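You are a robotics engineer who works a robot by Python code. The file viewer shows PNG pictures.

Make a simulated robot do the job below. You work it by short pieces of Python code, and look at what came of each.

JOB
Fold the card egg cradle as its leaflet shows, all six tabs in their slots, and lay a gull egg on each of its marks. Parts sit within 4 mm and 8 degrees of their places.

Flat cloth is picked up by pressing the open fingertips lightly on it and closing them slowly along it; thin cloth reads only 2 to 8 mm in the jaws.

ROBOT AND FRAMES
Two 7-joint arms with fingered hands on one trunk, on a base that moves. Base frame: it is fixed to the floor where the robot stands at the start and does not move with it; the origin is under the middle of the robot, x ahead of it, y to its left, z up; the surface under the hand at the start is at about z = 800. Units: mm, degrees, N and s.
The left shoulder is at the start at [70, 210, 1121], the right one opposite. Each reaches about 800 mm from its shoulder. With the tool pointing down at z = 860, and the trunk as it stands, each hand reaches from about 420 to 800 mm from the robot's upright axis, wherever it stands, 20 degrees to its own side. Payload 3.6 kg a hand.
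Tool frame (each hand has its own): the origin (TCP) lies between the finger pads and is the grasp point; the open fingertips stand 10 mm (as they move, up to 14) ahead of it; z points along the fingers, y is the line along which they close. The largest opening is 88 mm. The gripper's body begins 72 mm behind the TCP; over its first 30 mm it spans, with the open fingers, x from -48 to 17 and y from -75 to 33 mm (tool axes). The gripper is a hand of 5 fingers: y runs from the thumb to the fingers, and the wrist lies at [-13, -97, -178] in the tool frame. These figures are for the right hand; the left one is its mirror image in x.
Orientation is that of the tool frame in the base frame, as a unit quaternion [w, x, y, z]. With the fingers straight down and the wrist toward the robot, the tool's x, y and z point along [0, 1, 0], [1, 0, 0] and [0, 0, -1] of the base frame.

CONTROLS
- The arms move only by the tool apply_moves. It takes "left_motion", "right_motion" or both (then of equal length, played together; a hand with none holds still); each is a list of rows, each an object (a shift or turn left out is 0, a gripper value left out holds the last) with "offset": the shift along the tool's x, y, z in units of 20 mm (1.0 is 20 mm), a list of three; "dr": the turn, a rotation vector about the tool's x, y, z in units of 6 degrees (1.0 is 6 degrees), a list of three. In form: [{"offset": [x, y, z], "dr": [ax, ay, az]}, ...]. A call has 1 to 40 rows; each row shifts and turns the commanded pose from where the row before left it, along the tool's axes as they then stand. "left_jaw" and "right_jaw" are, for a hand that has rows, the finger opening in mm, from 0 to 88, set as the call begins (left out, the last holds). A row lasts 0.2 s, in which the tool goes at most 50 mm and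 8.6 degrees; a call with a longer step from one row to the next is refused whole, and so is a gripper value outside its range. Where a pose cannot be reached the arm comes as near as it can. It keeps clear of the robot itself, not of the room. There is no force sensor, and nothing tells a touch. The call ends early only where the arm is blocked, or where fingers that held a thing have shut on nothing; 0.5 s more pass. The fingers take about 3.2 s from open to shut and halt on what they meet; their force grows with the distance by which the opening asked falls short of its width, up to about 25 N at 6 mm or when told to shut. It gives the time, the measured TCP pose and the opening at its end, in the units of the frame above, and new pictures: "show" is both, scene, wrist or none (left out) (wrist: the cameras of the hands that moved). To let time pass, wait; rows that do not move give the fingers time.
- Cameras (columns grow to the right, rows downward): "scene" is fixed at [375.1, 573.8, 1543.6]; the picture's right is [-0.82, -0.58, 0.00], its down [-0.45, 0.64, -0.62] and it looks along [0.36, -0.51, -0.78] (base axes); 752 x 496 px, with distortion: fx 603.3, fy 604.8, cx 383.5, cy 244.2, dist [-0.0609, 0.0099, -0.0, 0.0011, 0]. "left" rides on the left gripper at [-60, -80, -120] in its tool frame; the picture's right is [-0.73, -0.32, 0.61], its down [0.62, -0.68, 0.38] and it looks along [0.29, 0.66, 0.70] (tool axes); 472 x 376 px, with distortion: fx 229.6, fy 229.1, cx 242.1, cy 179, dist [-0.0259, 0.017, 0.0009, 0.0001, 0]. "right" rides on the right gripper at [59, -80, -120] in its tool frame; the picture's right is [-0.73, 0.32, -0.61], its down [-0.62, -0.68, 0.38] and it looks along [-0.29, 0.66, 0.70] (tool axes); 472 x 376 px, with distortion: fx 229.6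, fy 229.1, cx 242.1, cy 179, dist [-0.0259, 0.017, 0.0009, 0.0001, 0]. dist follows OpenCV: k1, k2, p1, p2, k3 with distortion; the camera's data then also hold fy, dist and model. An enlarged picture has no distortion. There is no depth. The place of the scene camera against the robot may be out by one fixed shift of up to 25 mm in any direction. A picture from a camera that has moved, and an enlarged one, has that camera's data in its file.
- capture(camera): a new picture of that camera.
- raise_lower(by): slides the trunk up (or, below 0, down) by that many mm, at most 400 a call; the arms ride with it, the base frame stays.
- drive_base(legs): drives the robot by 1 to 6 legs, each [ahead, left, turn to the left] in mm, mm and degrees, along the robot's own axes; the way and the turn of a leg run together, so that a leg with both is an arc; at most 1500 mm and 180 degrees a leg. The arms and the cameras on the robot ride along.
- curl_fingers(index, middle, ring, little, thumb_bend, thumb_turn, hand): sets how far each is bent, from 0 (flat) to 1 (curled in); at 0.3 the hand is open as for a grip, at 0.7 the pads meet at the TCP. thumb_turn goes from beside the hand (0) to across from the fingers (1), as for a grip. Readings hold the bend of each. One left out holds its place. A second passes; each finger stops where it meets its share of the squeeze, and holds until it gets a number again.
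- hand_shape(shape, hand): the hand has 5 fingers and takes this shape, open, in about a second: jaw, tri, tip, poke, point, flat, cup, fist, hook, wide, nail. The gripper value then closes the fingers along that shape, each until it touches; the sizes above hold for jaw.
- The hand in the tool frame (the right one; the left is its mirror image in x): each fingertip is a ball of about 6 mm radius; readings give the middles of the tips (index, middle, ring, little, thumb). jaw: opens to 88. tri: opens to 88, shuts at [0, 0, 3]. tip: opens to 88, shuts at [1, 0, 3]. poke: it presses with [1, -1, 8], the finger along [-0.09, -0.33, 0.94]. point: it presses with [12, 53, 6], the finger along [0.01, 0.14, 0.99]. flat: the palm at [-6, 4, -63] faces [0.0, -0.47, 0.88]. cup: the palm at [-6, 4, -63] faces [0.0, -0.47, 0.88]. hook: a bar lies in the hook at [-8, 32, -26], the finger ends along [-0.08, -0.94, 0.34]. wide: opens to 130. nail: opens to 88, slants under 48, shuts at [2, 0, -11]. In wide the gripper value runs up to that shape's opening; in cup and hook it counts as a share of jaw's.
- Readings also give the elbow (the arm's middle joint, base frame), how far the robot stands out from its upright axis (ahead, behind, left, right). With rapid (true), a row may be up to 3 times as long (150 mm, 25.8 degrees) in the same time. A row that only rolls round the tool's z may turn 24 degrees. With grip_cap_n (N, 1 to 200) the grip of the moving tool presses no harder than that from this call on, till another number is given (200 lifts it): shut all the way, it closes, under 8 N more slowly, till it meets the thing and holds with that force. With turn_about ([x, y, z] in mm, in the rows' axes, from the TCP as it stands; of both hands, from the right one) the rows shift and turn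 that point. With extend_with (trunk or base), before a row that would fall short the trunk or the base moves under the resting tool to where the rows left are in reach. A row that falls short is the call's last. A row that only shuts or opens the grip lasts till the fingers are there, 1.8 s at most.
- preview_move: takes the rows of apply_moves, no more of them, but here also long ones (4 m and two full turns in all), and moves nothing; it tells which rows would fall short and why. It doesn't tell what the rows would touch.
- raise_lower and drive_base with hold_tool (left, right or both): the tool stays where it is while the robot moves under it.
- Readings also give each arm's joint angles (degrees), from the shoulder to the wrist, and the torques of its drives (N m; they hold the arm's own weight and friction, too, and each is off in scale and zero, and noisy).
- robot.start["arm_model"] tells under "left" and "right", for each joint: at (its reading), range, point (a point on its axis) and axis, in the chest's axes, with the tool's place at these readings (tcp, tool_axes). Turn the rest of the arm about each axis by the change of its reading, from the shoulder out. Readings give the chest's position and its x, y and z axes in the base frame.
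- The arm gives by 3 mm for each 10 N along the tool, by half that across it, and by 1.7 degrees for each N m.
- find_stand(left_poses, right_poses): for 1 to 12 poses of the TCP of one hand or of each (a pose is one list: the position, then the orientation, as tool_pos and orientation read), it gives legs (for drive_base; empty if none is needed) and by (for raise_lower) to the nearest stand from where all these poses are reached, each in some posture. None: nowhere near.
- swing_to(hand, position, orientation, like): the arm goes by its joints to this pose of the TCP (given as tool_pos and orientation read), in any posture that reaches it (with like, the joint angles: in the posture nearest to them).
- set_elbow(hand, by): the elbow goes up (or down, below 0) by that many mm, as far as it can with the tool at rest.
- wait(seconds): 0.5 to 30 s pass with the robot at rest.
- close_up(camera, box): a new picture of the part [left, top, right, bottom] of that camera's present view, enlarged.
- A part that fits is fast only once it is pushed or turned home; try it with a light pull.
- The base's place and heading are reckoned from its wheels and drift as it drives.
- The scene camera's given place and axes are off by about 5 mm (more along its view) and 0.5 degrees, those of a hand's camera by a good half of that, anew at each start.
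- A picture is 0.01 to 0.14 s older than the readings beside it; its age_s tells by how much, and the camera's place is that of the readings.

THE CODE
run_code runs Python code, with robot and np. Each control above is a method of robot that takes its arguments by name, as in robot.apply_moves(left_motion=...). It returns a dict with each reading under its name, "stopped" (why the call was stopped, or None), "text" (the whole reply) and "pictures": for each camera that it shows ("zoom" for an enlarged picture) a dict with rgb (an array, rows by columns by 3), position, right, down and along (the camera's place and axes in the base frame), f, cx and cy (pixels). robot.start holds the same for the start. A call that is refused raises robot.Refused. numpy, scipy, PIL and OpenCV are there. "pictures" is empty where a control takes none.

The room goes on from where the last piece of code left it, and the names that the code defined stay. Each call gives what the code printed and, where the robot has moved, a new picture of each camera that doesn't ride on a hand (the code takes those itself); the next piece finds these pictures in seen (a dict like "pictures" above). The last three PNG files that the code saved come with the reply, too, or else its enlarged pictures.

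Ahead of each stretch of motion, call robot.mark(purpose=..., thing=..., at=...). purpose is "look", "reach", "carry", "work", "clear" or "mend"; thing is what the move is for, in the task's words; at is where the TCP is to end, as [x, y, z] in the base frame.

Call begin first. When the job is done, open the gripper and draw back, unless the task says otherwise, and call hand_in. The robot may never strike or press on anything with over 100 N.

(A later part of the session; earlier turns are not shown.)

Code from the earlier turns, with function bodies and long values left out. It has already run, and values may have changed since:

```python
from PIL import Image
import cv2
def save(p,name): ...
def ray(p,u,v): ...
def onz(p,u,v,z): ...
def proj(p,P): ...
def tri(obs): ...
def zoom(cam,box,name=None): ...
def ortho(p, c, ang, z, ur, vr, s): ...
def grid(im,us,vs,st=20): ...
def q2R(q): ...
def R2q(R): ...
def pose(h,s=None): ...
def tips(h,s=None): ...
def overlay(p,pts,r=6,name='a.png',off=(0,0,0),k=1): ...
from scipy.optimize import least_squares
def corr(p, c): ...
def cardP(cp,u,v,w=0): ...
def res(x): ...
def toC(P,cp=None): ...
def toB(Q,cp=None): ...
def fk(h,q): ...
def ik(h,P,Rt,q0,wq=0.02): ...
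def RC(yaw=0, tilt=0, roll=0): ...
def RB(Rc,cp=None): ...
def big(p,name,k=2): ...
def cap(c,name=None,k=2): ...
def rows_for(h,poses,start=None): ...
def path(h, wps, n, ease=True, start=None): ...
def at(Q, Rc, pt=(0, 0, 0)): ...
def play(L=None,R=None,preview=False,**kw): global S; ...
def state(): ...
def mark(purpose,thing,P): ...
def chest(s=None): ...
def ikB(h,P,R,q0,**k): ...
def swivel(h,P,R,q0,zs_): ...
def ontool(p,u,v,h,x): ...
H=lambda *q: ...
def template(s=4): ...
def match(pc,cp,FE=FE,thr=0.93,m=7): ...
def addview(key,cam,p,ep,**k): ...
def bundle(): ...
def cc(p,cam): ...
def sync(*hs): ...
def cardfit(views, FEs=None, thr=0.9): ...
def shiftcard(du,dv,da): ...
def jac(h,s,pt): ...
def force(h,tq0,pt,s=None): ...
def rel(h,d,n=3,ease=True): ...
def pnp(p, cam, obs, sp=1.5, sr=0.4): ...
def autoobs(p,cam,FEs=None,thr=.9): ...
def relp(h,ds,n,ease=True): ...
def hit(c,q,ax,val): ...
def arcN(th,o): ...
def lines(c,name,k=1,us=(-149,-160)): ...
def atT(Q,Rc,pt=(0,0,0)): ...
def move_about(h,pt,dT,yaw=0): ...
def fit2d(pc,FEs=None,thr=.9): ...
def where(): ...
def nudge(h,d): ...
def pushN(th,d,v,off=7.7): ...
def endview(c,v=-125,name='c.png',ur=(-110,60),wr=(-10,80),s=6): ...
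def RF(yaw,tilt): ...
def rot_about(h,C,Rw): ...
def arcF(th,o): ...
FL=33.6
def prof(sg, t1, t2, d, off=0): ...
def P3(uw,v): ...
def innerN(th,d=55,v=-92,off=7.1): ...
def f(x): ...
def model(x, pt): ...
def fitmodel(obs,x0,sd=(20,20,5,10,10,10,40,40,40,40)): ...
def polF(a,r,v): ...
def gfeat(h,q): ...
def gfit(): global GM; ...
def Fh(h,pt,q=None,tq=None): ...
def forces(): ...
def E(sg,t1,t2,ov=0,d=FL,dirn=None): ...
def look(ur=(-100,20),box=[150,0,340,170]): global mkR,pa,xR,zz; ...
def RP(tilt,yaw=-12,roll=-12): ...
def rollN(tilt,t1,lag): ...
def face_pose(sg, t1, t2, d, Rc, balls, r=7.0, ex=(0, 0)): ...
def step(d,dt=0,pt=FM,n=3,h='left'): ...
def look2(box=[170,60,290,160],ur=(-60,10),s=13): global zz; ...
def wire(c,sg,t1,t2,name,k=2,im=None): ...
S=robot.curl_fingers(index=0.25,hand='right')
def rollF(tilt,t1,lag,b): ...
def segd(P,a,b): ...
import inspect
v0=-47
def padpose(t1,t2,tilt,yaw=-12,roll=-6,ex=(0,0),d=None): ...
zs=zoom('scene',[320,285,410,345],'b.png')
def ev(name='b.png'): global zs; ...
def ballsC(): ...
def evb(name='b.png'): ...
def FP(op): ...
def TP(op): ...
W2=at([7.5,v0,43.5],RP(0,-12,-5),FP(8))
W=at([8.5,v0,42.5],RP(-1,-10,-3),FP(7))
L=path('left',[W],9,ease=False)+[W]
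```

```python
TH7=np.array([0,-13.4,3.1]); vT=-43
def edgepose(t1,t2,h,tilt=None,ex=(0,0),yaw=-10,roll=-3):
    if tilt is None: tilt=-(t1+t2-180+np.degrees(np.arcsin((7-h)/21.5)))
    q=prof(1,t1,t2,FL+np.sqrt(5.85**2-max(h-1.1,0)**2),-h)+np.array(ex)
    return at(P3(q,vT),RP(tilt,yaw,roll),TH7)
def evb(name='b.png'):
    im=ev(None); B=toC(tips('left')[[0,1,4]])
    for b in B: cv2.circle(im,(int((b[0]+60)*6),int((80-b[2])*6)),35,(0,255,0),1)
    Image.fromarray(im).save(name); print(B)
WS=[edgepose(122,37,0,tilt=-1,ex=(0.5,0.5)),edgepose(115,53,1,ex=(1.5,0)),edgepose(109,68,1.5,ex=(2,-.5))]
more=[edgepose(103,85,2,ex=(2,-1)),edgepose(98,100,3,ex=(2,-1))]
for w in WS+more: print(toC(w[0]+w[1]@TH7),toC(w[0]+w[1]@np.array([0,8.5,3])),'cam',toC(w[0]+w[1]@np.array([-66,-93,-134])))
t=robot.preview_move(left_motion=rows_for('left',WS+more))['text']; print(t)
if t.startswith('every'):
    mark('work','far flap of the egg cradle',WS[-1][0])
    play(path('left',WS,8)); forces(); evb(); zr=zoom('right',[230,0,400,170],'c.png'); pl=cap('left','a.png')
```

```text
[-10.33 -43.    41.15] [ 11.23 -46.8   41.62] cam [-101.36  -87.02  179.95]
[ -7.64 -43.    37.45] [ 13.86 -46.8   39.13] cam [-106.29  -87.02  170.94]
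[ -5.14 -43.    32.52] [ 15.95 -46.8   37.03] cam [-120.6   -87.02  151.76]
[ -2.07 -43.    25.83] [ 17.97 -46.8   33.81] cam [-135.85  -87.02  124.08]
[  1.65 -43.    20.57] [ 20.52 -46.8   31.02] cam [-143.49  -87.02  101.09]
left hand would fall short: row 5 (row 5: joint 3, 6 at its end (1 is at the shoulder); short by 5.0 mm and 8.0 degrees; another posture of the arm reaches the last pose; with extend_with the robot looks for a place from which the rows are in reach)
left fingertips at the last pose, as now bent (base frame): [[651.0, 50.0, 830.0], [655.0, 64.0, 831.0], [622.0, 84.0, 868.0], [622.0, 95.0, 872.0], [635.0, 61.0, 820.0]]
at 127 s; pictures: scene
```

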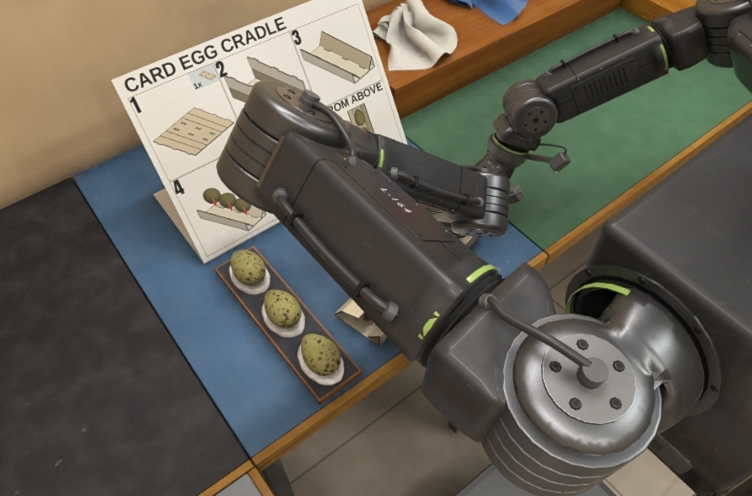

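```python
def chain(yaw,roll):
    sq=[(122,37,0,-1,(0.5,0.5)),(114,53,1,None,(1.5,0)),(106,69,1.5,None,(2,-.5)),(100,85,2.5,None,(2,-1)),(95,100,3.5,None,(2,-1)),(93,110,5,None,(2,-1))]
    return [edgepose(a,b,h,tilt=t,ex=e,yaw=-10+(yaw+10)*i/5,roll=-3+(roll+3)*i/5) for i,(a,b,h,t,e) in enumerate(sq)]
for yaw,roll in [(-10,-3),(-10,-9),(-10,-14),(-18,-3),(-18,-9),(-18,-14),(-25,-5)]:
    print(yaw,roll,robot.preview_move(left_motion=rows_for('left',chain(yaw,roll)))['text'].split('\n')[0][:170])
```

```text
-10 -3 left hand would fall short: row 5, 6 (row 5: joint 3, 6 at its end (1 is at the shoulder); short by 3.0 mm and 4.0 degrees; another posture of the arm reaches the last po
-10 -9 left hand would fall short: row 5, 6 (row 5: joint 3, 6 at its end (1 is at the shoulder); short by 3.0 mm and 4.0 degrees; another posture of the arm reaches the last po
-10 -14 left hand would fall short: row 5, 6 (row 5: joint 3, 6 at its end (1 is at the shoulder); short by 3.0 mm and 4.0 degrees; another posture of the arm reaches the last po
-18 -3 left hand would fall short: row 5, 6 (row 5: joint 3, 6 at its end (1 is at the shoulder); short by 2.0 mm and 3.0 degrees; another posture of the arm reaches the last po
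-18 -9 left hand would fall short: row 6 (row 6: joint 3, 6 at its end (1 is at the shoulder); short by 3.0 mm and 4.0 degrees; another posture of the arm reaches the last pose;
-18 -14 left hand would fall short: row 6 (row 6: joint 3, 6 at its end (1 is at the shoulder); short by 2.0 mm and 4.0 degrees; another posture of the arm reaches the last pose;
-25 -5 left hand would fall short: row 6 (row 6: joint 3, 6 at its end (1 is at the shoulder); short by 3.0 mm and 5.0 degrees; another posture of the arm reaches the last pose;
at 127 s; pictures: scene
```

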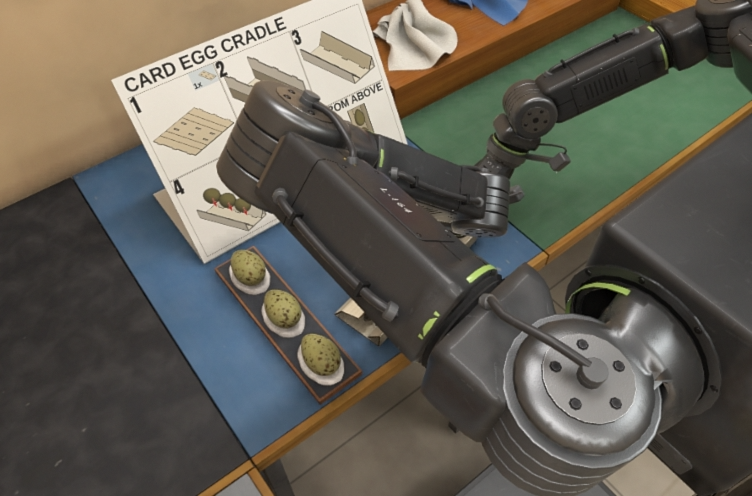

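```python
WS=chain(-13,-5)[:3]
mark('work','far flap of the egg cradle',WS[-1][0])
play(path('left',WS,8)); forces(); evb(); zr=zoom('right',[230,0,400,170],'c.png'); pl=cap('left','a.png')
```

```text
left tcp [  6.6  -46.13  43.5 ] err [-2.38 -0.73  3.84] rot [ 0.12 -0.06  0.33] w 7.5
   idx [ 14.94 -55.52  42.09] [-7.4, 9.7, 3.3] thb [ -5.06 -44.33  38.2 ] [-0.5, -12.5, 3.3]
   q [93.5, 5.1, -132.2, 114.0, 30.3, -77.2, 135.4] tq [11.07, 1.06, 1.42, -1.57, -0.34, -0.27, 0.06]
right tcp [ -33.08 -179.07    3.9 ] err [-0.13  1.34  2.45] rot [-1.24 -0.24  0.23] w 43.1
   idx [-11.32 -95.95   5.84] [5.8, 82.8, -22.3] thb [ -37.45 -144.99   19.11] [14.9, 26.4, -22.2]
   q [77.9, 47.3, -110.5, 103.4, 86.5, -42.8, -30.7] tq [6.87, 0.44, 1.15, 0.51, -0.28, -1.06, -0.06]
F left [-6.21  2.06  9.99] F right [1.76 0.68 8.67]
[[ 14.94 -55.52  42.09]
 [ 17.92 -42.14  42.07]
 [ -5.06 -44.33  38.2 ]]
at 130 s; pictures: scene, b.png, c.png, a.png
```

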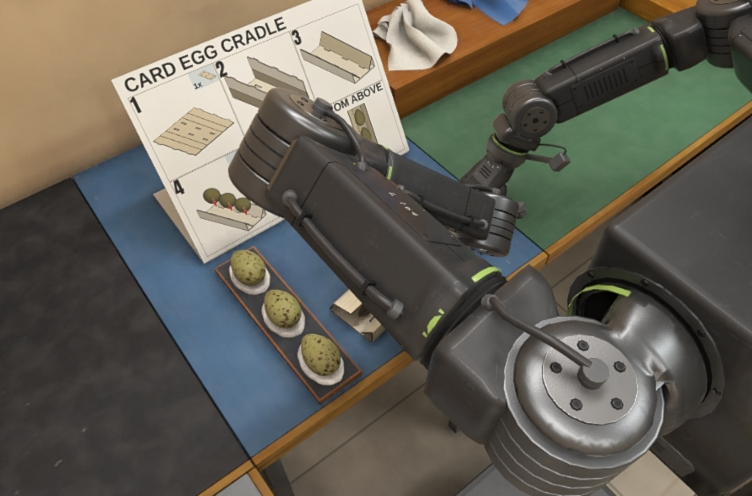

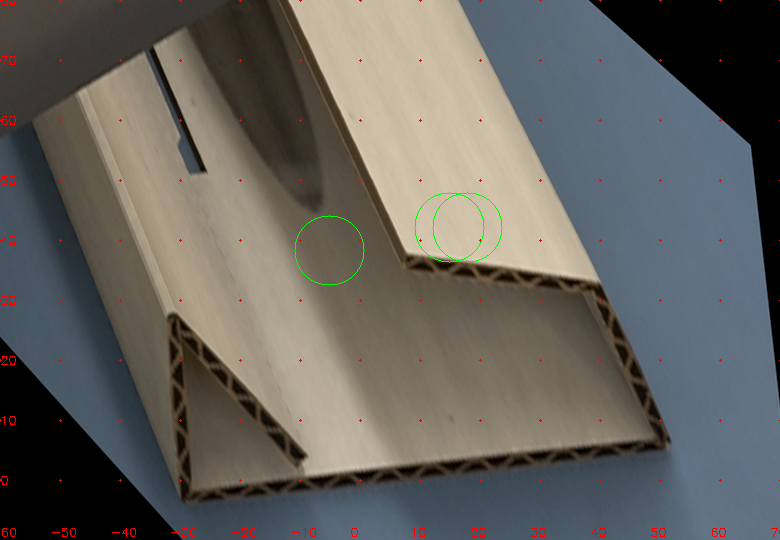

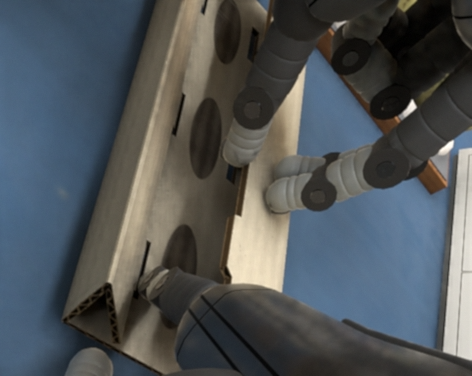

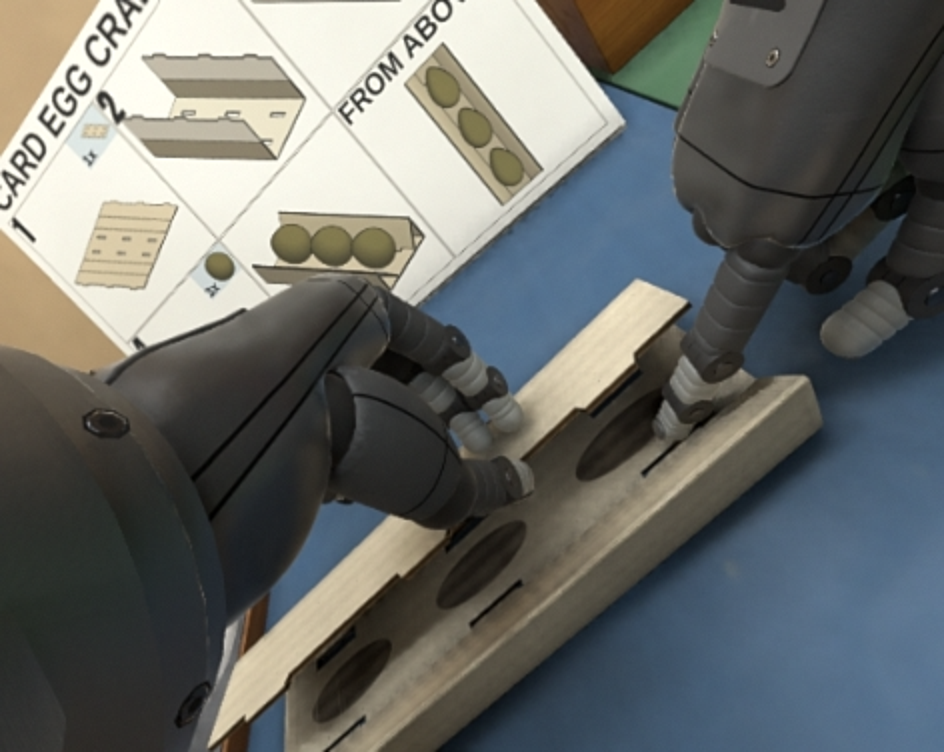

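```python
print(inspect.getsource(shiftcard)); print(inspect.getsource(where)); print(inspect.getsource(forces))
def evpix(c,x,y,ur=(-60,70)): return proj(c,toB([[x/6+ur[0],125,80-y/6]]))[0]
c=cc(zs,'scene')
pn,pf,p2,pe,pr_=[evpix(c,*q) for q in [(186,497),(665,443),(596,288),(403,261),(174,320)]]
print(hit(c,pn,2,1),hit(c,pf,2,1))
pr=cap('right')
print(autoobs(pr,'right',thr=.8)); print(autoobs(pl,'left',thr=.8))
for p,cam in ((pr,'right'),(pl,'left')):
    ob=autoobs(p,cam,thr=.8)
    for P,q in ob: print(cam,np.round(P,1),hit(cc(p,cam),q,2,2))
```

```text
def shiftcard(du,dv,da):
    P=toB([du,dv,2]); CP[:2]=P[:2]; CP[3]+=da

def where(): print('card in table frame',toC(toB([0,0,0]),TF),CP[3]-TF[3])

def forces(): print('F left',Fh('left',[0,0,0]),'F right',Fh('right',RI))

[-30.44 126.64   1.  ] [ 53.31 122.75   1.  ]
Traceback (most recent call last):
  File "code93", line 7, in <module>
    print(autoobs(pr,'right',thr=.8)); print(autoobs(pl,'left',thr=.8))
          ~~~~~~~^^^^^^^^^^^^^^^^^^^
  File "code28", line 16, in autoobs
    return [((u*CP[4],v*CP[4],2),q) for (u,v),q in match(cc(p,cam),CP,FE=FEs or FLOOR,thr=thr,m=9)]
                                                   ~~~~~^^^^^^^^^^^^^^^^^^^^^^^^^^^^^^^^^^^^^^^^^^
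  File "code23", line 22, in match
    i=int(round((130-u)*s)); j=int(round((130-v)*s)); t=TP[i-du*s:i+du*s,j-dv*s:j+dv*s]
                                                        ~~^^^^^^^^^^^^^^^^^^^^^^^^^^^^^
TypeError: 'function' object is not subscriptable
at 130 s; pictures: none, as the robot has not moved
```

```python
TP=cv2.GaussianBlur(template(),(0,0),1.2)
shiftcard(4.9,-0.1,-3.0)
for p,cam in ((pr,'right'),(pl,'left')):
    ob=autoobs(p,cam,thr=.8)
    for P,q in ob: print(cam,np.round(P,1),hit(cc(p,cam),q,2,2))
evb(); where(); zl=zoom('left',[200,170,300,270],'a.png')
```

```text
right [0. 0. 2.] [ 2.14 -1.69  2.  ]
left [19.  87.9  2. ] [18.42 86.96  2.  ]
left [0. 0. 2.] [ 0.93 -0.14  2.  ]
[[ 12.93 -54.82  42.09]
 [ 15.21 -41.3   42.07]
 [ -7.63 -44.69  38.2 ]]
card in table frame [-48.43  -6.9    0.  ] 10.089745729248671
at 130 s; pictures: b.png, a.png
```

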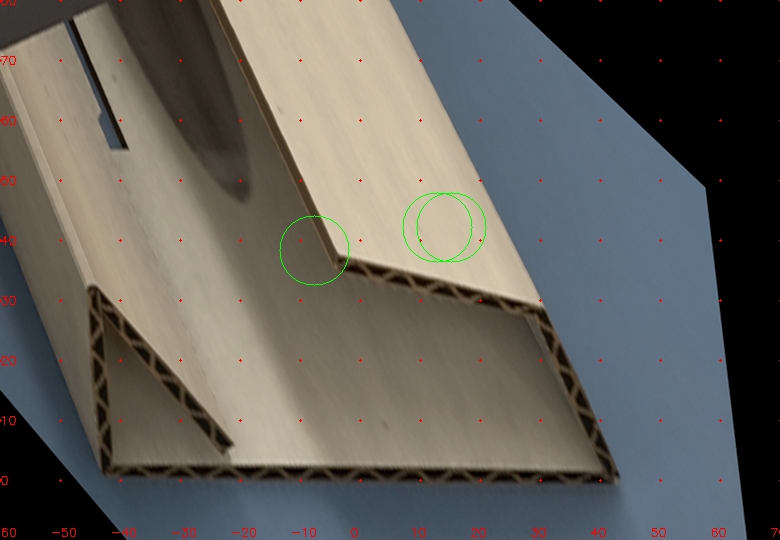

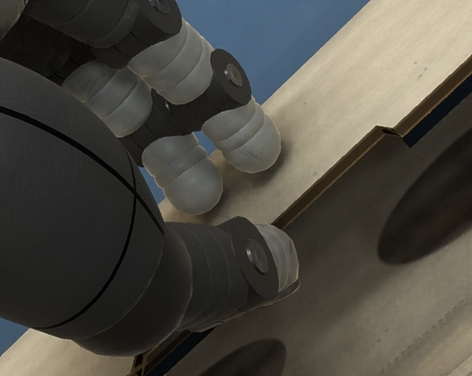

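```python
shiftcard(0.9,0,0.4)
a=step([1,0,-4.3],dt=-1.5,pt=TH7,n=1)[-1]; b=step([2.2,0,-8.5],dt=-6.5,pt=TH7,n=1)[-1]
L=path('left',[a,b],5)
t=robot.preview_move(left_motion=rows_for('left',L))['text']; print(t[:200])
if t.startswith('every'):
    mark('work','far flap of the egg cradle',b[0])
    play(L); forces(); evb(); zr=zoom('right',[230,0,400,170],'c.png'); pl=cap('left','a.png')
```

```text
every row is in reach
left fingertips at the last pose, as now bent (base frame): [[651.0, 48.0, 832.0], [656.0, 62.0, 832.0], [631.0, 84.0, 875.0], [631.0, 95.0, 879.0], [633.0, 61.0, 825.0]]
left tcp [  4.71 -45.08  34.2 ] err [-2.05 -0.02  1.65] rot [-0.    0.34  0.03] w 4.7
   idx [ 13.63 -54.02  33.77] [-7.4, 9.7, 3.3] thb [ -0.41 -44.89  30.87] [-0.6, -5.8, 1.8]
   q [95.2, -2.7, -139.2, 113.2, 28.3, -81.5, 145.0] tq [11.68, 1.43, 0.76, -1.84, 0.13, -0.63, 0.04]
right tcp [ -29.81 -180.6     3.4 ] err [0.73 1.24 1.95] rot [-1.21 -0.1   0.46] w 43.7
   idx [ -9.25 -95.86   6.31] [3.9, 83.9, -23.6] thb [ -35.54 -146.72   18.61] [14.9, 26.4, -22.2]
   q [78.1, 47.4, -110.5, 103.7, 86.2, -43.0, -30.0] tq [7.36, 1.82, 0.25, 1.45, -0.11, -1.45, -0.13]
F left [-6.48 -0.71  7.73] F right [4.58 2.89 6.01]
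[[ 13.63 -54.02  33.77]
 [ 17.54 -39.98  31.62]
 [ -0.41 -44.89  30.87]]
at 131 s; pictures: scene, b.png, c.png, a.png
```

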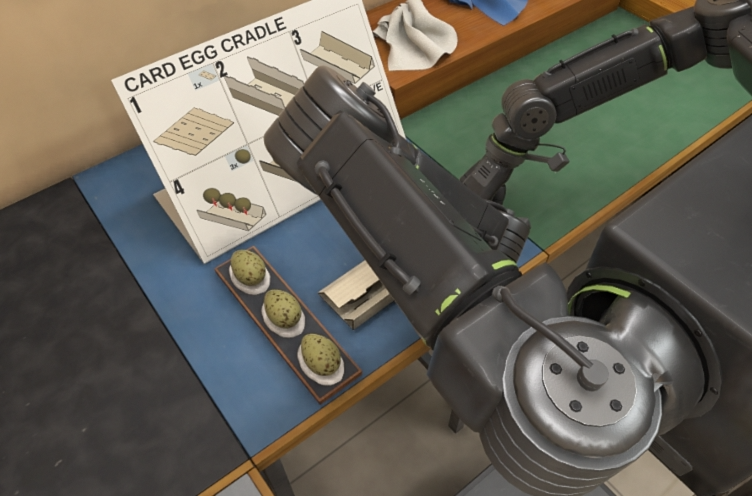

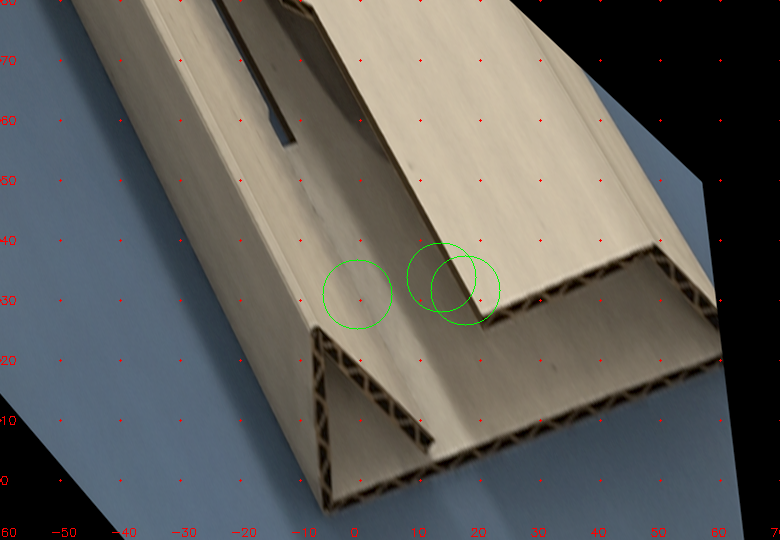

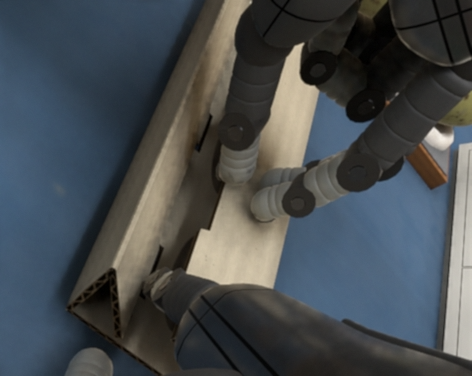

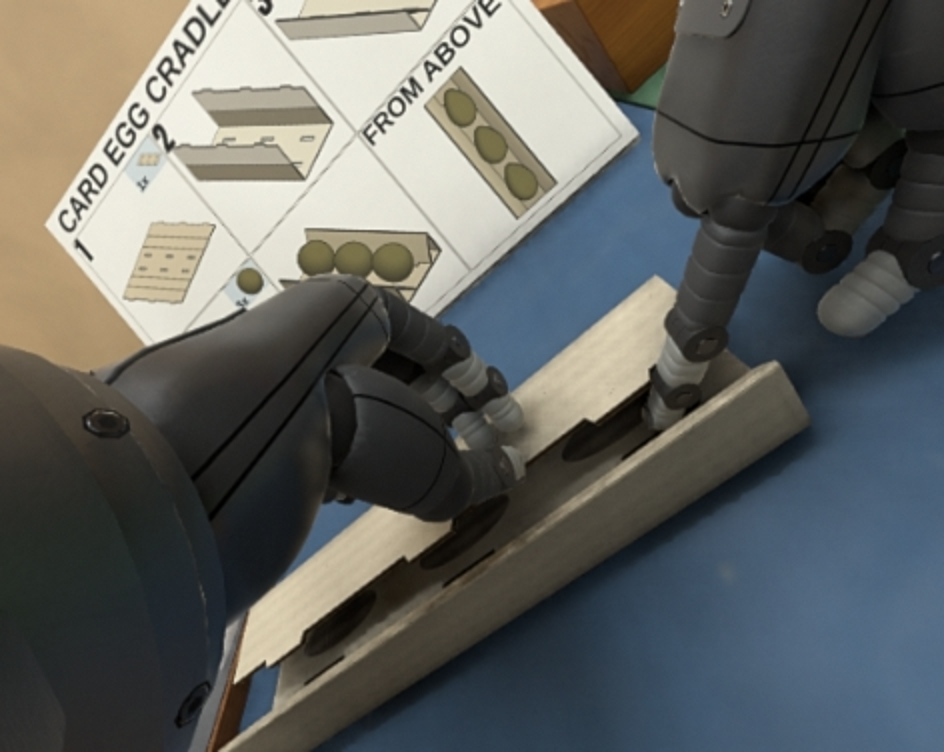

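```python
zs=zoom('scene',[305,250,425,335],'b.png'); zl=zoom('left',[200,170,300,270],'a.png'); zr=zoom('right',[230,60,340,170],'c.png'); print(S['text'][:1500])
```

```text
time: 131.5
left_tool_pos: [641.3, 58.8, 833.8]
left_orientation: [0.114, 0.79, 0.598, 0.081]
left_gripper_width: 4.7
left_shape: tri
left_bend: [0.66, 0.64, 0.95, 0.96, 0.68, 1.0]
left_fingertips: [[-7.4, 9.7, 3.3], [7.1, 10.7, 5.7], [21.2, -6.6, -47.1], [30.6, -7.2, -51.5], [-0.6, -5.8, 1.8]]
left_joint angles: [95.2, -2.7, -139.2, 113.2, 28.3, -81.5, 145.0]
left_joint torques: [11.68, 1.43, 0.76, -1.84, 0.13, -0.63, 0.04]
left_elbow: [630.3, 261.0, 1197.3]
right_tool_pos: [591.3, -71.8, 803.0]
right_orientation: [-0.022, 0.197, 0.973, -0.118]
right_gripper_width: 43.7
right_shape: fingers
right_bend: [0.0, 1.0, 1.0, 1.0, 0.99, 0.87]
right_fingertips: [[3.9, 83.9, -23.6], [-8.6, -6.1, -48.0], [-21.1, -7.9, -53.4], [-31.2, -7.8, -56.7], [14.9, 26.4, -22.2]]
right_joint angles: [78.1, 47.4, -110.5, 103.7, 86.2, -43.0, -30.0]
right_joint torques: [7.36, 1.82, 0.25, 1.45, -0.11, -1.45, -0.13]
right_elbow: [376.7, -284.6, 1133.5]
left joints allow a turn about the tool's z of: [310.0, -30.0]
trunk travel left (down, up): [-727.0, 213.0]
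robot x, y, heading: [217.7, 198.4, -16.8]
stands out: [492.0, 267.0, 272.0, 492.0]
chest position: [221.5, 199.0, 1189.7]
chest axes: [[0.9567, -0.291, -0.0009], [0.291, 0.9567, 0.0008], [0.0006, -0.001, 1.0]]
at 131 s; pictures: b.png, a.png, c.png
```

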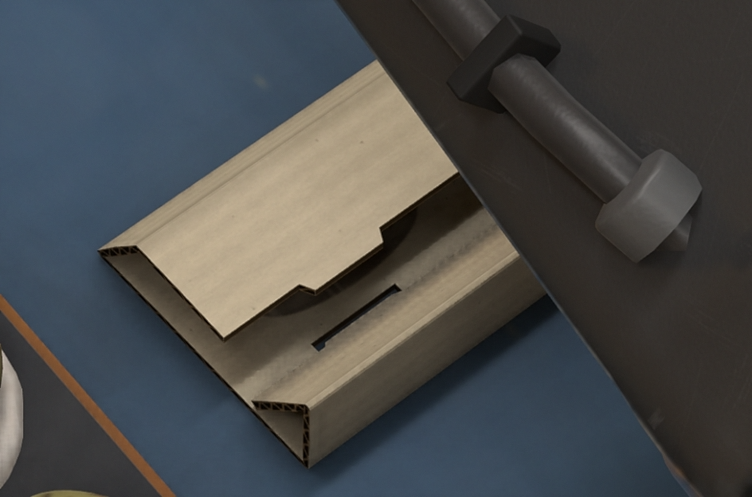

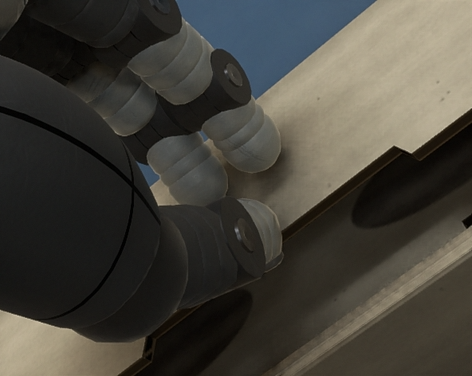

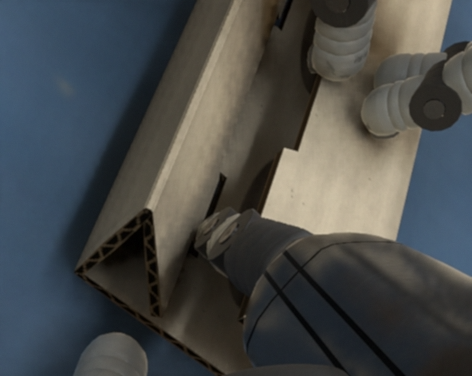

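```python
def fitcorners(obs,apply=True):
    # obs: (camera, pixel, card point)
    A=np.array([hit(c,q,2,P[2])[:2] for c,q,P in obs]); B=np.array([P[:2] for _,_,P in obs],float)
    def f(x):
        a=np.radians(x[2]); Rz=np.array([[np.cos(a),-np.sin(a)],[np.sin(a),np.cos(a)]]); return (B@Rz.T+x[:2]-A).ravel()
    s=least_squares(f,[0,0,0]); print('shift',s.x,'res',s.fun)
    if apply: shiftcard(*s.x); where()
c=cc(zs,'scene'); cr=cc(zr,'right')
fitcorners([(c,(101,252),(42,125,1)),(c,(306,462),(-42,125,1)),(cr,(79,271),(-42,-125,1))])
def ev(name='b.png'):
    global zs
    c=cc(seen['scene'],'scene') if 'scene' in seen else cc(cap('scene'),'scene')
    q=proj(c,toB([[0,110,15]]))[0]
    zs=zoom('scene',[int(q[0]-54),int(q[1]-36),int(q[0]+54),int(q[1]+36)]); return endview(cc(zs,'scene'),v=125,ur=(-60,70),name=name)
evb(); state()
```

```text
shift [17.68 -2.57 -7.46] res [ 0.35  0.09 -0.25  0.36 -0.11 -0.45]
card in table frame [-29.69  -6.06   0.  ] 3.026867532080752
[[  2.67 -51.53  33.77]
 [  4.72 -37.11  31.62]
 [-12.43 -44.31  30.87]]
left tcp [ -7.34 -43.83  34.2 ] err [-2.03 -0.28  1.65] rot [-0.    0.34  0.03] w 4.7
   idx [  2.67 -51.53  33.77] [-7.4, 9.7, 3.3] thb [-12.43 -44.31  30.87] [-0.6, -5.8, 1.8]
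   q [95.2, -2.7, -139.2, 113.2, 28.3, -81.5, 145.0] tq [11.68, 1.43, 0.76, -1.84, 0.13, -0.63, 0.04]
right tcp [ -23.96 -182.68    3.4 ] err [0.56 1.32 1.95] rot [-1.21 -0.1   0.46] w 43.7
   idx [-14.59 -95.99   6.31] [3.9, 83.9, -23.6] thb [ -34.04 -149.84   18.61] [14.9, 26.4, -22.2]
   q [78.1, 47.4, -110.5, 103.7, 86.2, -43.0, -30.0] tq [7.36, 1.82, 0.25, 1.45, -0.11, -1.45, -0.13]
at 131 s; pictures: b.png
```

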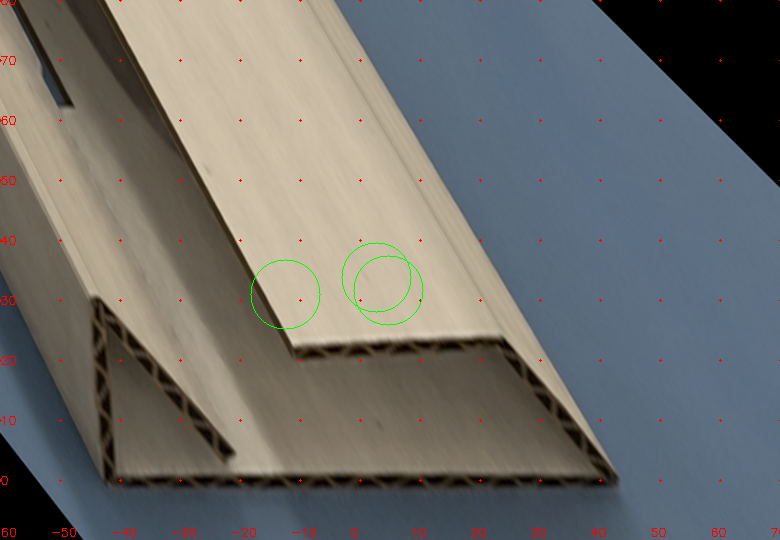

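```python
FT=np.array([0,9.5,3.5])
W=at([4.5,-46,43.5],RP(2,-3,-2),FT)
mark('mend','far flap of the egg cradle',W[0])
play(path('left',[W],6)); forces(); evb(); zl=zoom('left',[200,170,300,270],'a.png'); zr=zoom('right',[230,40,370,170],'c.png')
```

```text
left tcp [ -4.43 -45.57  46.6 ] err [ 0.43 -0.19 -0.73] rot [-0.15  0.19  0.32] w 6.7
   idx [  4.72 -53.62  43.24] [-7.4, 9.7, 3.3] thb [-13.02 -45.95  44.8 ] [-0.8, -8.5, 2.1]
   q [94.0, 10.6, -126.1, 111.3, 41.7, -67.6, 121.5] tq [12.63, 0.31, 3.62, 0.87, -0.29, -0.18, 0.02]
right tcp [ -23.91 -182.88    3.5 ] err [0.61 1.13 2.05] rot [-1.21 -0.11  0.35] w 43.9
   idx [-16.16 -95.78   6.26] [5.4, 84.1, -23.5] thb [ -34.05 -150.05   18.72] [14.9, 26.4, -22.2]
   q [78.1, 47.6, -110.5, 104.0, 86.1, -43.0, -29.9] tq [7.45, 0.46, 0.83, 1.12, -0.14, -1.24, -0.08]
F left [ 0.81 -0.74  0.58] F right [3.02 1.88 7.09]
[[  4.72 -53.62  43.24]
 [  3.27 -37.77  44.29]
 [-13.02 -45.95  44.8 ]]
at 133 s; pictures: scene, b.png, a.png, c.png
```

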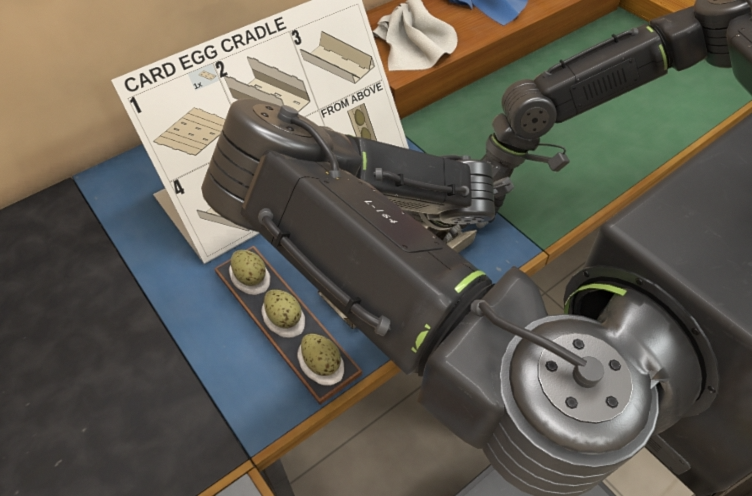

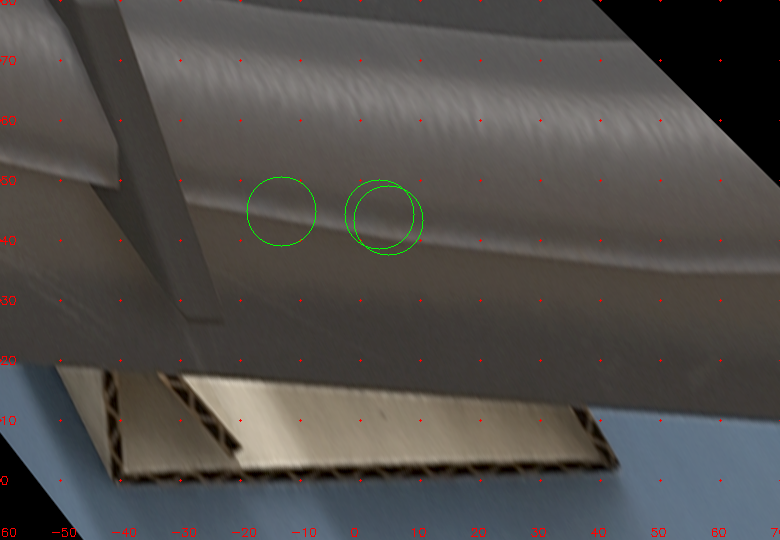

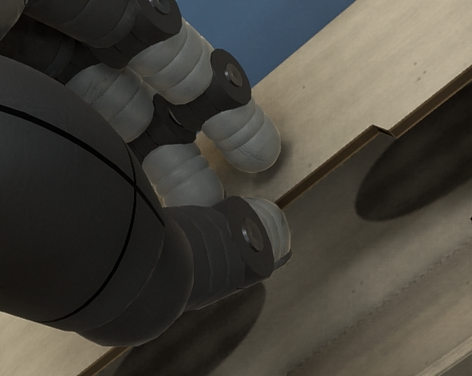

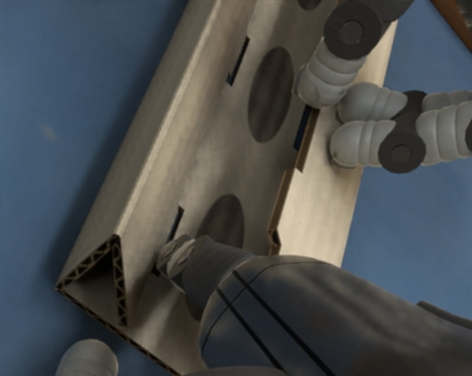

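```python
def evl(name='a.png'):
    global zl
    c=cc(cap('left'),'left'); q=proj(c,toB([[-55,-125,0],[-55,-125,40],[65,-125,0],[65,-125,65],[0,-125,65]]))
    lo,hi=q.min(0),q.max(0); zl=zoom('left',[max(0,int(lo[0])),max(0,int(lo[1])),min(471,int(hi[0])),min(375,int(hi[1]))])
    im=endview(cc(zl,'left'),v=-125,ur=(-60,70),name=None)
    for b in toC(tips('left')[[0,1,4]]): cv2.circle(im,(int((b[0]+60)*6),int((80-b[2])*6)),35,(0,255,0),1)
    Image.fromarray(im).save(name)
c=cc(zs,'scene'); cr=cc(zr,'right')
fitcorners([(c,evpix(c,613,464),(42,125,1)),(c,evpix(c,119,477),(-42,125,1)),(cr,(59,290),(-42,-125,1))])
pl=cap('left','b.png'); pr=cap('right')
for p,cam in ((pr,'right'),(pl,'left')):
    for P,q in autoobs(p,cam,thr=.8): print(cam,np.round(P,1),hit(cc(p,cam),q,2,2))
evl(); save(zl,'c.png')
```

```text
shift [ 0.73 -0.37 -0.29] res [ 0.22  0.01 -0.22 -0.33 -0.    0.32]
card in table frame [-28.95  -6.39   0.  ] 2.7378750749046254
right [0. 0. 2.] [-0.04  0.19  2.  ]
right [ 0.  79.9  2. ] [ 0.38 78.56  2.  ]
left [ 0.  79.9  2. ] [-1.02 79.8   2.  ]
at 133 s; pictures: b.png, a.png, c.png
```

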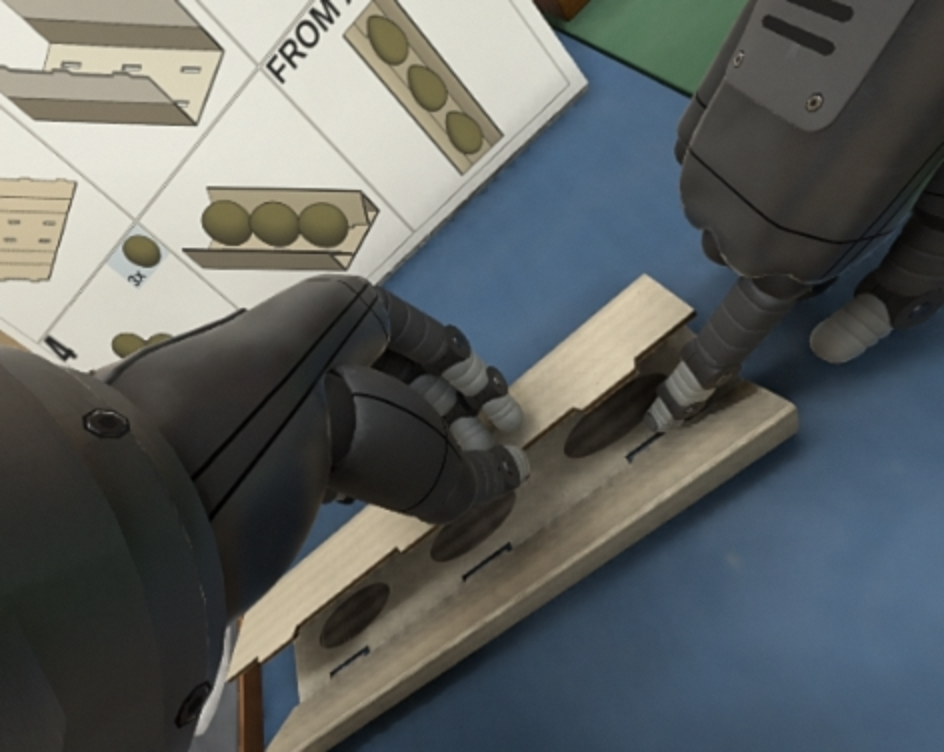

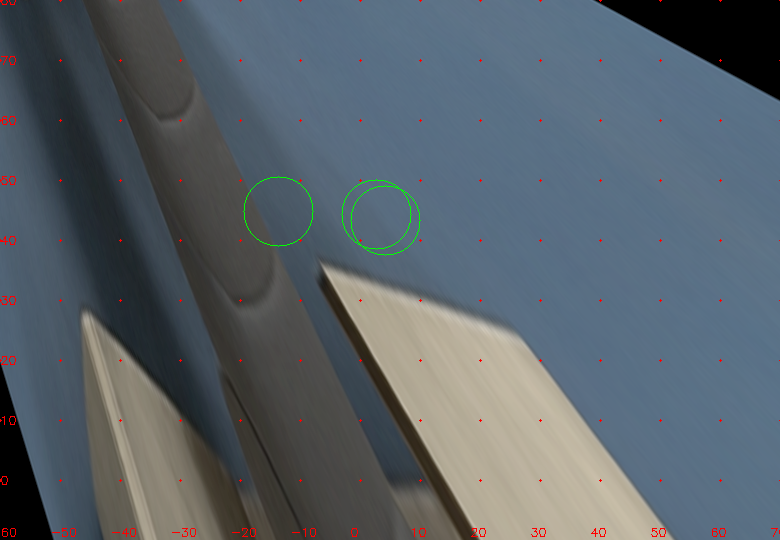

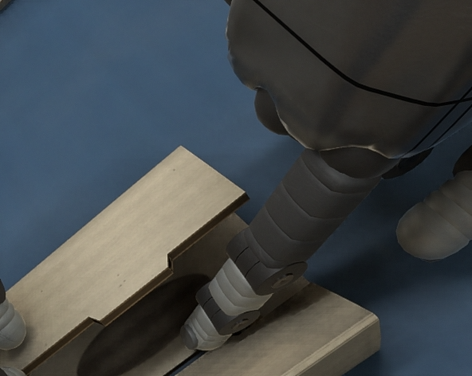

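```python
FT=np.array([0,9,3.2])
def gp(t1,t2,d=23.3,ex=(0,0),rho=21,tilt=None,yaw=-4,roll=-2):
    if tilt is None: tilt=180-t1-t2-rho-1.4
    return at(P3(prof(1,t1,t2,d,-7)+np.array(ex),-46),RP(tilt,yaw,roll),FT)
WS=[gp(111,38,25.5,(0,1.5)),gp(102,38,23.3,(0,1.3)),gp(93,47,ex=(.8,-.7)),gp(85,55,ex=(1.4,-1.7))]
for w in WS: print(toC(w[0]+w[1]@FT),toC(w[0]+w[1]@np.array([0,-8.5,2.1])),'cam',toC(w[0]+w[1]@np.array([-66,-93,-134])))
L=path('left',WS,10)
t=robot.preview_move(left_motion=rows_for('left',L))['text']; print(t[:200])
if t.startswith('every'):
    mark('work','far flap of the egg cradle',L[-1][0])
    play(L); forces(); evl('b.png'); zr=zoom('right',[230,20,400,170],'c.png'); pl=cap('left','a.png')
```

```text
[ 12.92 -46.    49.73] [ -4.17 -44.74  53.42] cam [-71.05 -99.91 203.43]
[ 22.37 -46.    52.08] [  6.07 -44.74  58.4 ] cam [-36.53 -99.91 217.03]
[ 27.87 -46.    50.7 ] [ 11.56 -44.74  57.02] cam [-31.03 -99.91 215.65]
[ 32.68 -46.    49.62] [ 16.38 -44.74  55.95] cam [-26.22 -99.91 214.57]
every row is in reach
left fingertips at the last pose, as now bent (base frame): [[678.0, 38.0, 849.0], [682.0, 54.0, 850.0], [688.0, 69.0, 900.0], [691.0, 78.0, 905.0], [663.0, 51.0, 855.0]]
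left tcp [ 25.16 -46.99  56.7 ] err [ 0.06 -1.73  1.31] rot [ 0.11 -0.21  0.14] w 8.5
   idx [ 32.95 -55.19  51.05] [-7.4, 9.7, 3.3] thb [ 10.54 -46.01  57.48] [0.1, -14.2, 3.7]
   q [93.1, 14.3, -118.7, 97.5, 67.0, -57.8, 93.6] tq [12.46, -0.01, 2.8, 0.07, -0.19, -0.18, 0.05]
right tcp [ -23.86 -182.46    3.5 ] err [0.46 1.3  2.05] rot [-1.21 -0.11  0.35] w 43.9
   idx [-16.55 -95.32   6.26] [5.4, 84.1, -23.5] thb [ -34.17 -149.69   18.72] [14.9, 26.4, -22.2]
   q [78.3, 47.6, -110.5, 104.1, 86.2, -43.1, -29.9] tq [7.02, 1.18, 1.22, 1.26, -0.16, -1.1, -0.11]
F left [-0.14 -0.63  4.99] F right [2.82 1.89 6.63]
at 136 s; pictures: scene, b.png, c.png, a.png
```

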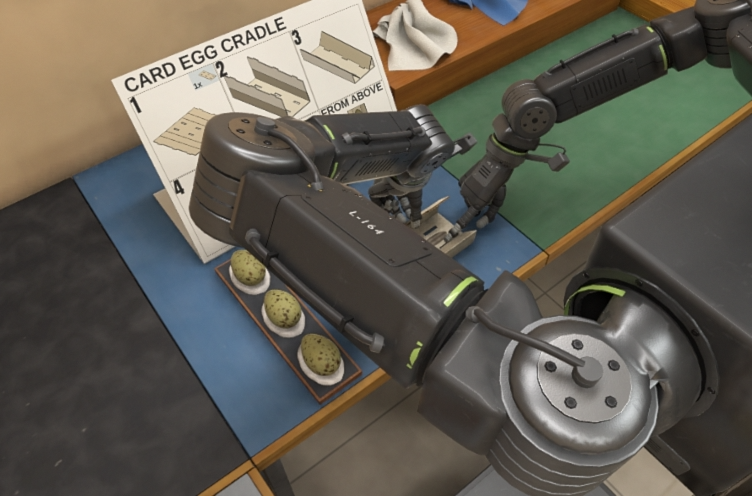

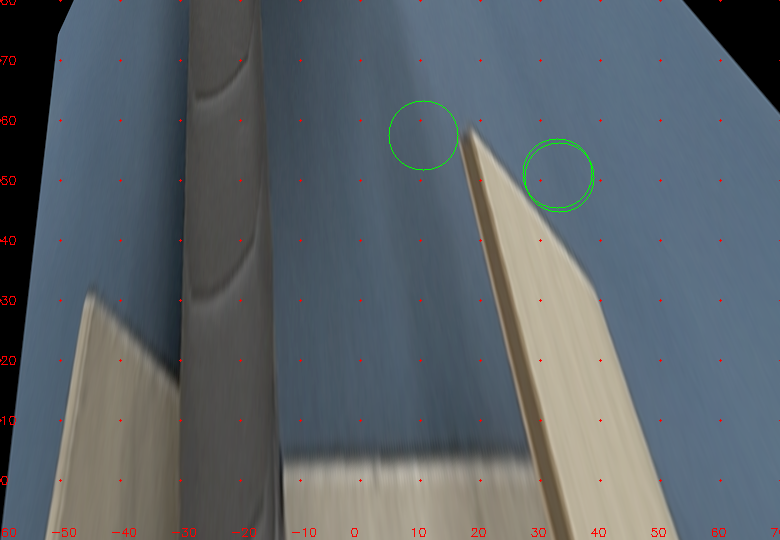

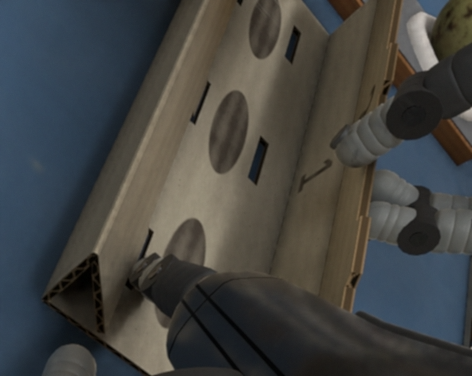

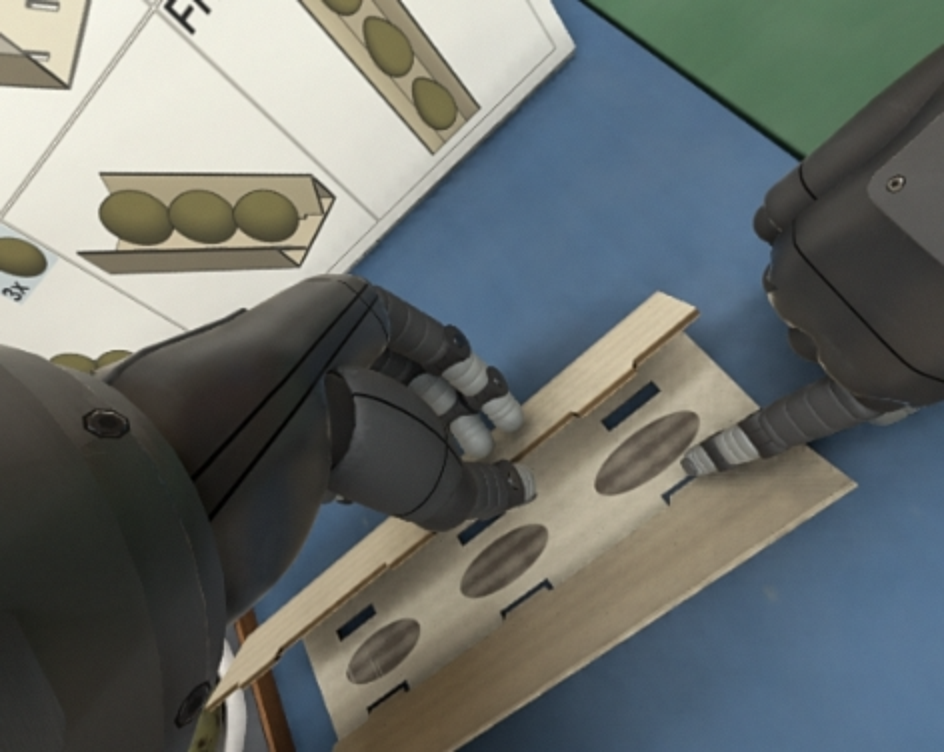

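```python
WS=[gp(103,32,21.5,(0,.5),tilt=22),gp(110,33,20,(0,.5),tilt=24.5),gp(105,38,17.3,(0,.3),tilt=24.5)]
for w in WS: print(toC(w[0]+w[1]@FT),toC(w[0]+w[1]@np.array([0,-14,3.5])),'cam',toC(w[0]+w[1]@np.array([-66,-93,-134])))
L=path('left',WS[:2],5,ease=False)+path('left',WS[2:],2,start=WS[1])
t=robot.preview_move(left_motion=rows_for('left',L))['text']; print(t[:200])
if t.startswith('every'):
    mark('mend','far flap of the egg cradle',L[-1][0])
    play(L); forces(); evl('b.png'); zr=zoom('right',[230,20,400,170],'c.png'); pl=cap('left','a.png')
```

```text
[ 24.95 -46.    50.98] [  3.57 -44.41  59.3 ] cam [-21.12 -99.91 219.96]
[ 19.91 -46.    47.41] [ -1.09 -44.41  56.65] cam [-18.75 -99.91 218.24]
[ 24.58 -46.    46.37] [  3.58 -44.41  55.61] cam [-14.08 -99.91 217.2 ]
every row is in reach
left fingertips at the last pose, as now bent (base frame): [[670.0, 40.0, 846.0], [674.0, 55.0, 845.0], [686.0, 69.0, 896.0], [690.0, 78.0, 901.0], [652.0, 55.0, 855.0]]
left tcp [ 16.56 -44.87  53.9 ] err [-1.18  0.39  0.9 ] rot [-0.01  0.28  0.28] w 9.1
   idx [ 21.07 -51.95  50.31] [-6.6, 6.1, 1.6] thb [  4.45 -43.48  57.53] [0.5, -12.6, 1.7]
   q [91.5, 14.3, -116.8, 93.6, 76.2, -58.4, 85.5] tq [12.55, -0.17, 2.74, -1.31, -0.6, -0.01, 0.04]
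right tcp [ -24.13 -182.63    3.6 ] err [0.19 1.13 2.15] rot [-1.21 -0.11  0.35] w 43.7
   idx [-16.82 -95.49   6.36] [5.4, 84.1, -23.5] thb [ -34.44 -149.86   18.82] [14.9, 26.4, -22.2]
   q [78.3, 47.6, -110.5, 104.0, 86.2, -43.1, -29.9] tq [6.65, 0.5, 1.02, 1.33, -0.03, -1.12, -0.15]
F left [-2.89  0.45  7.41] F right [3.31 1.07 7.25]
at 138 s; pictures: scene, b.png, c.png, a.png
```

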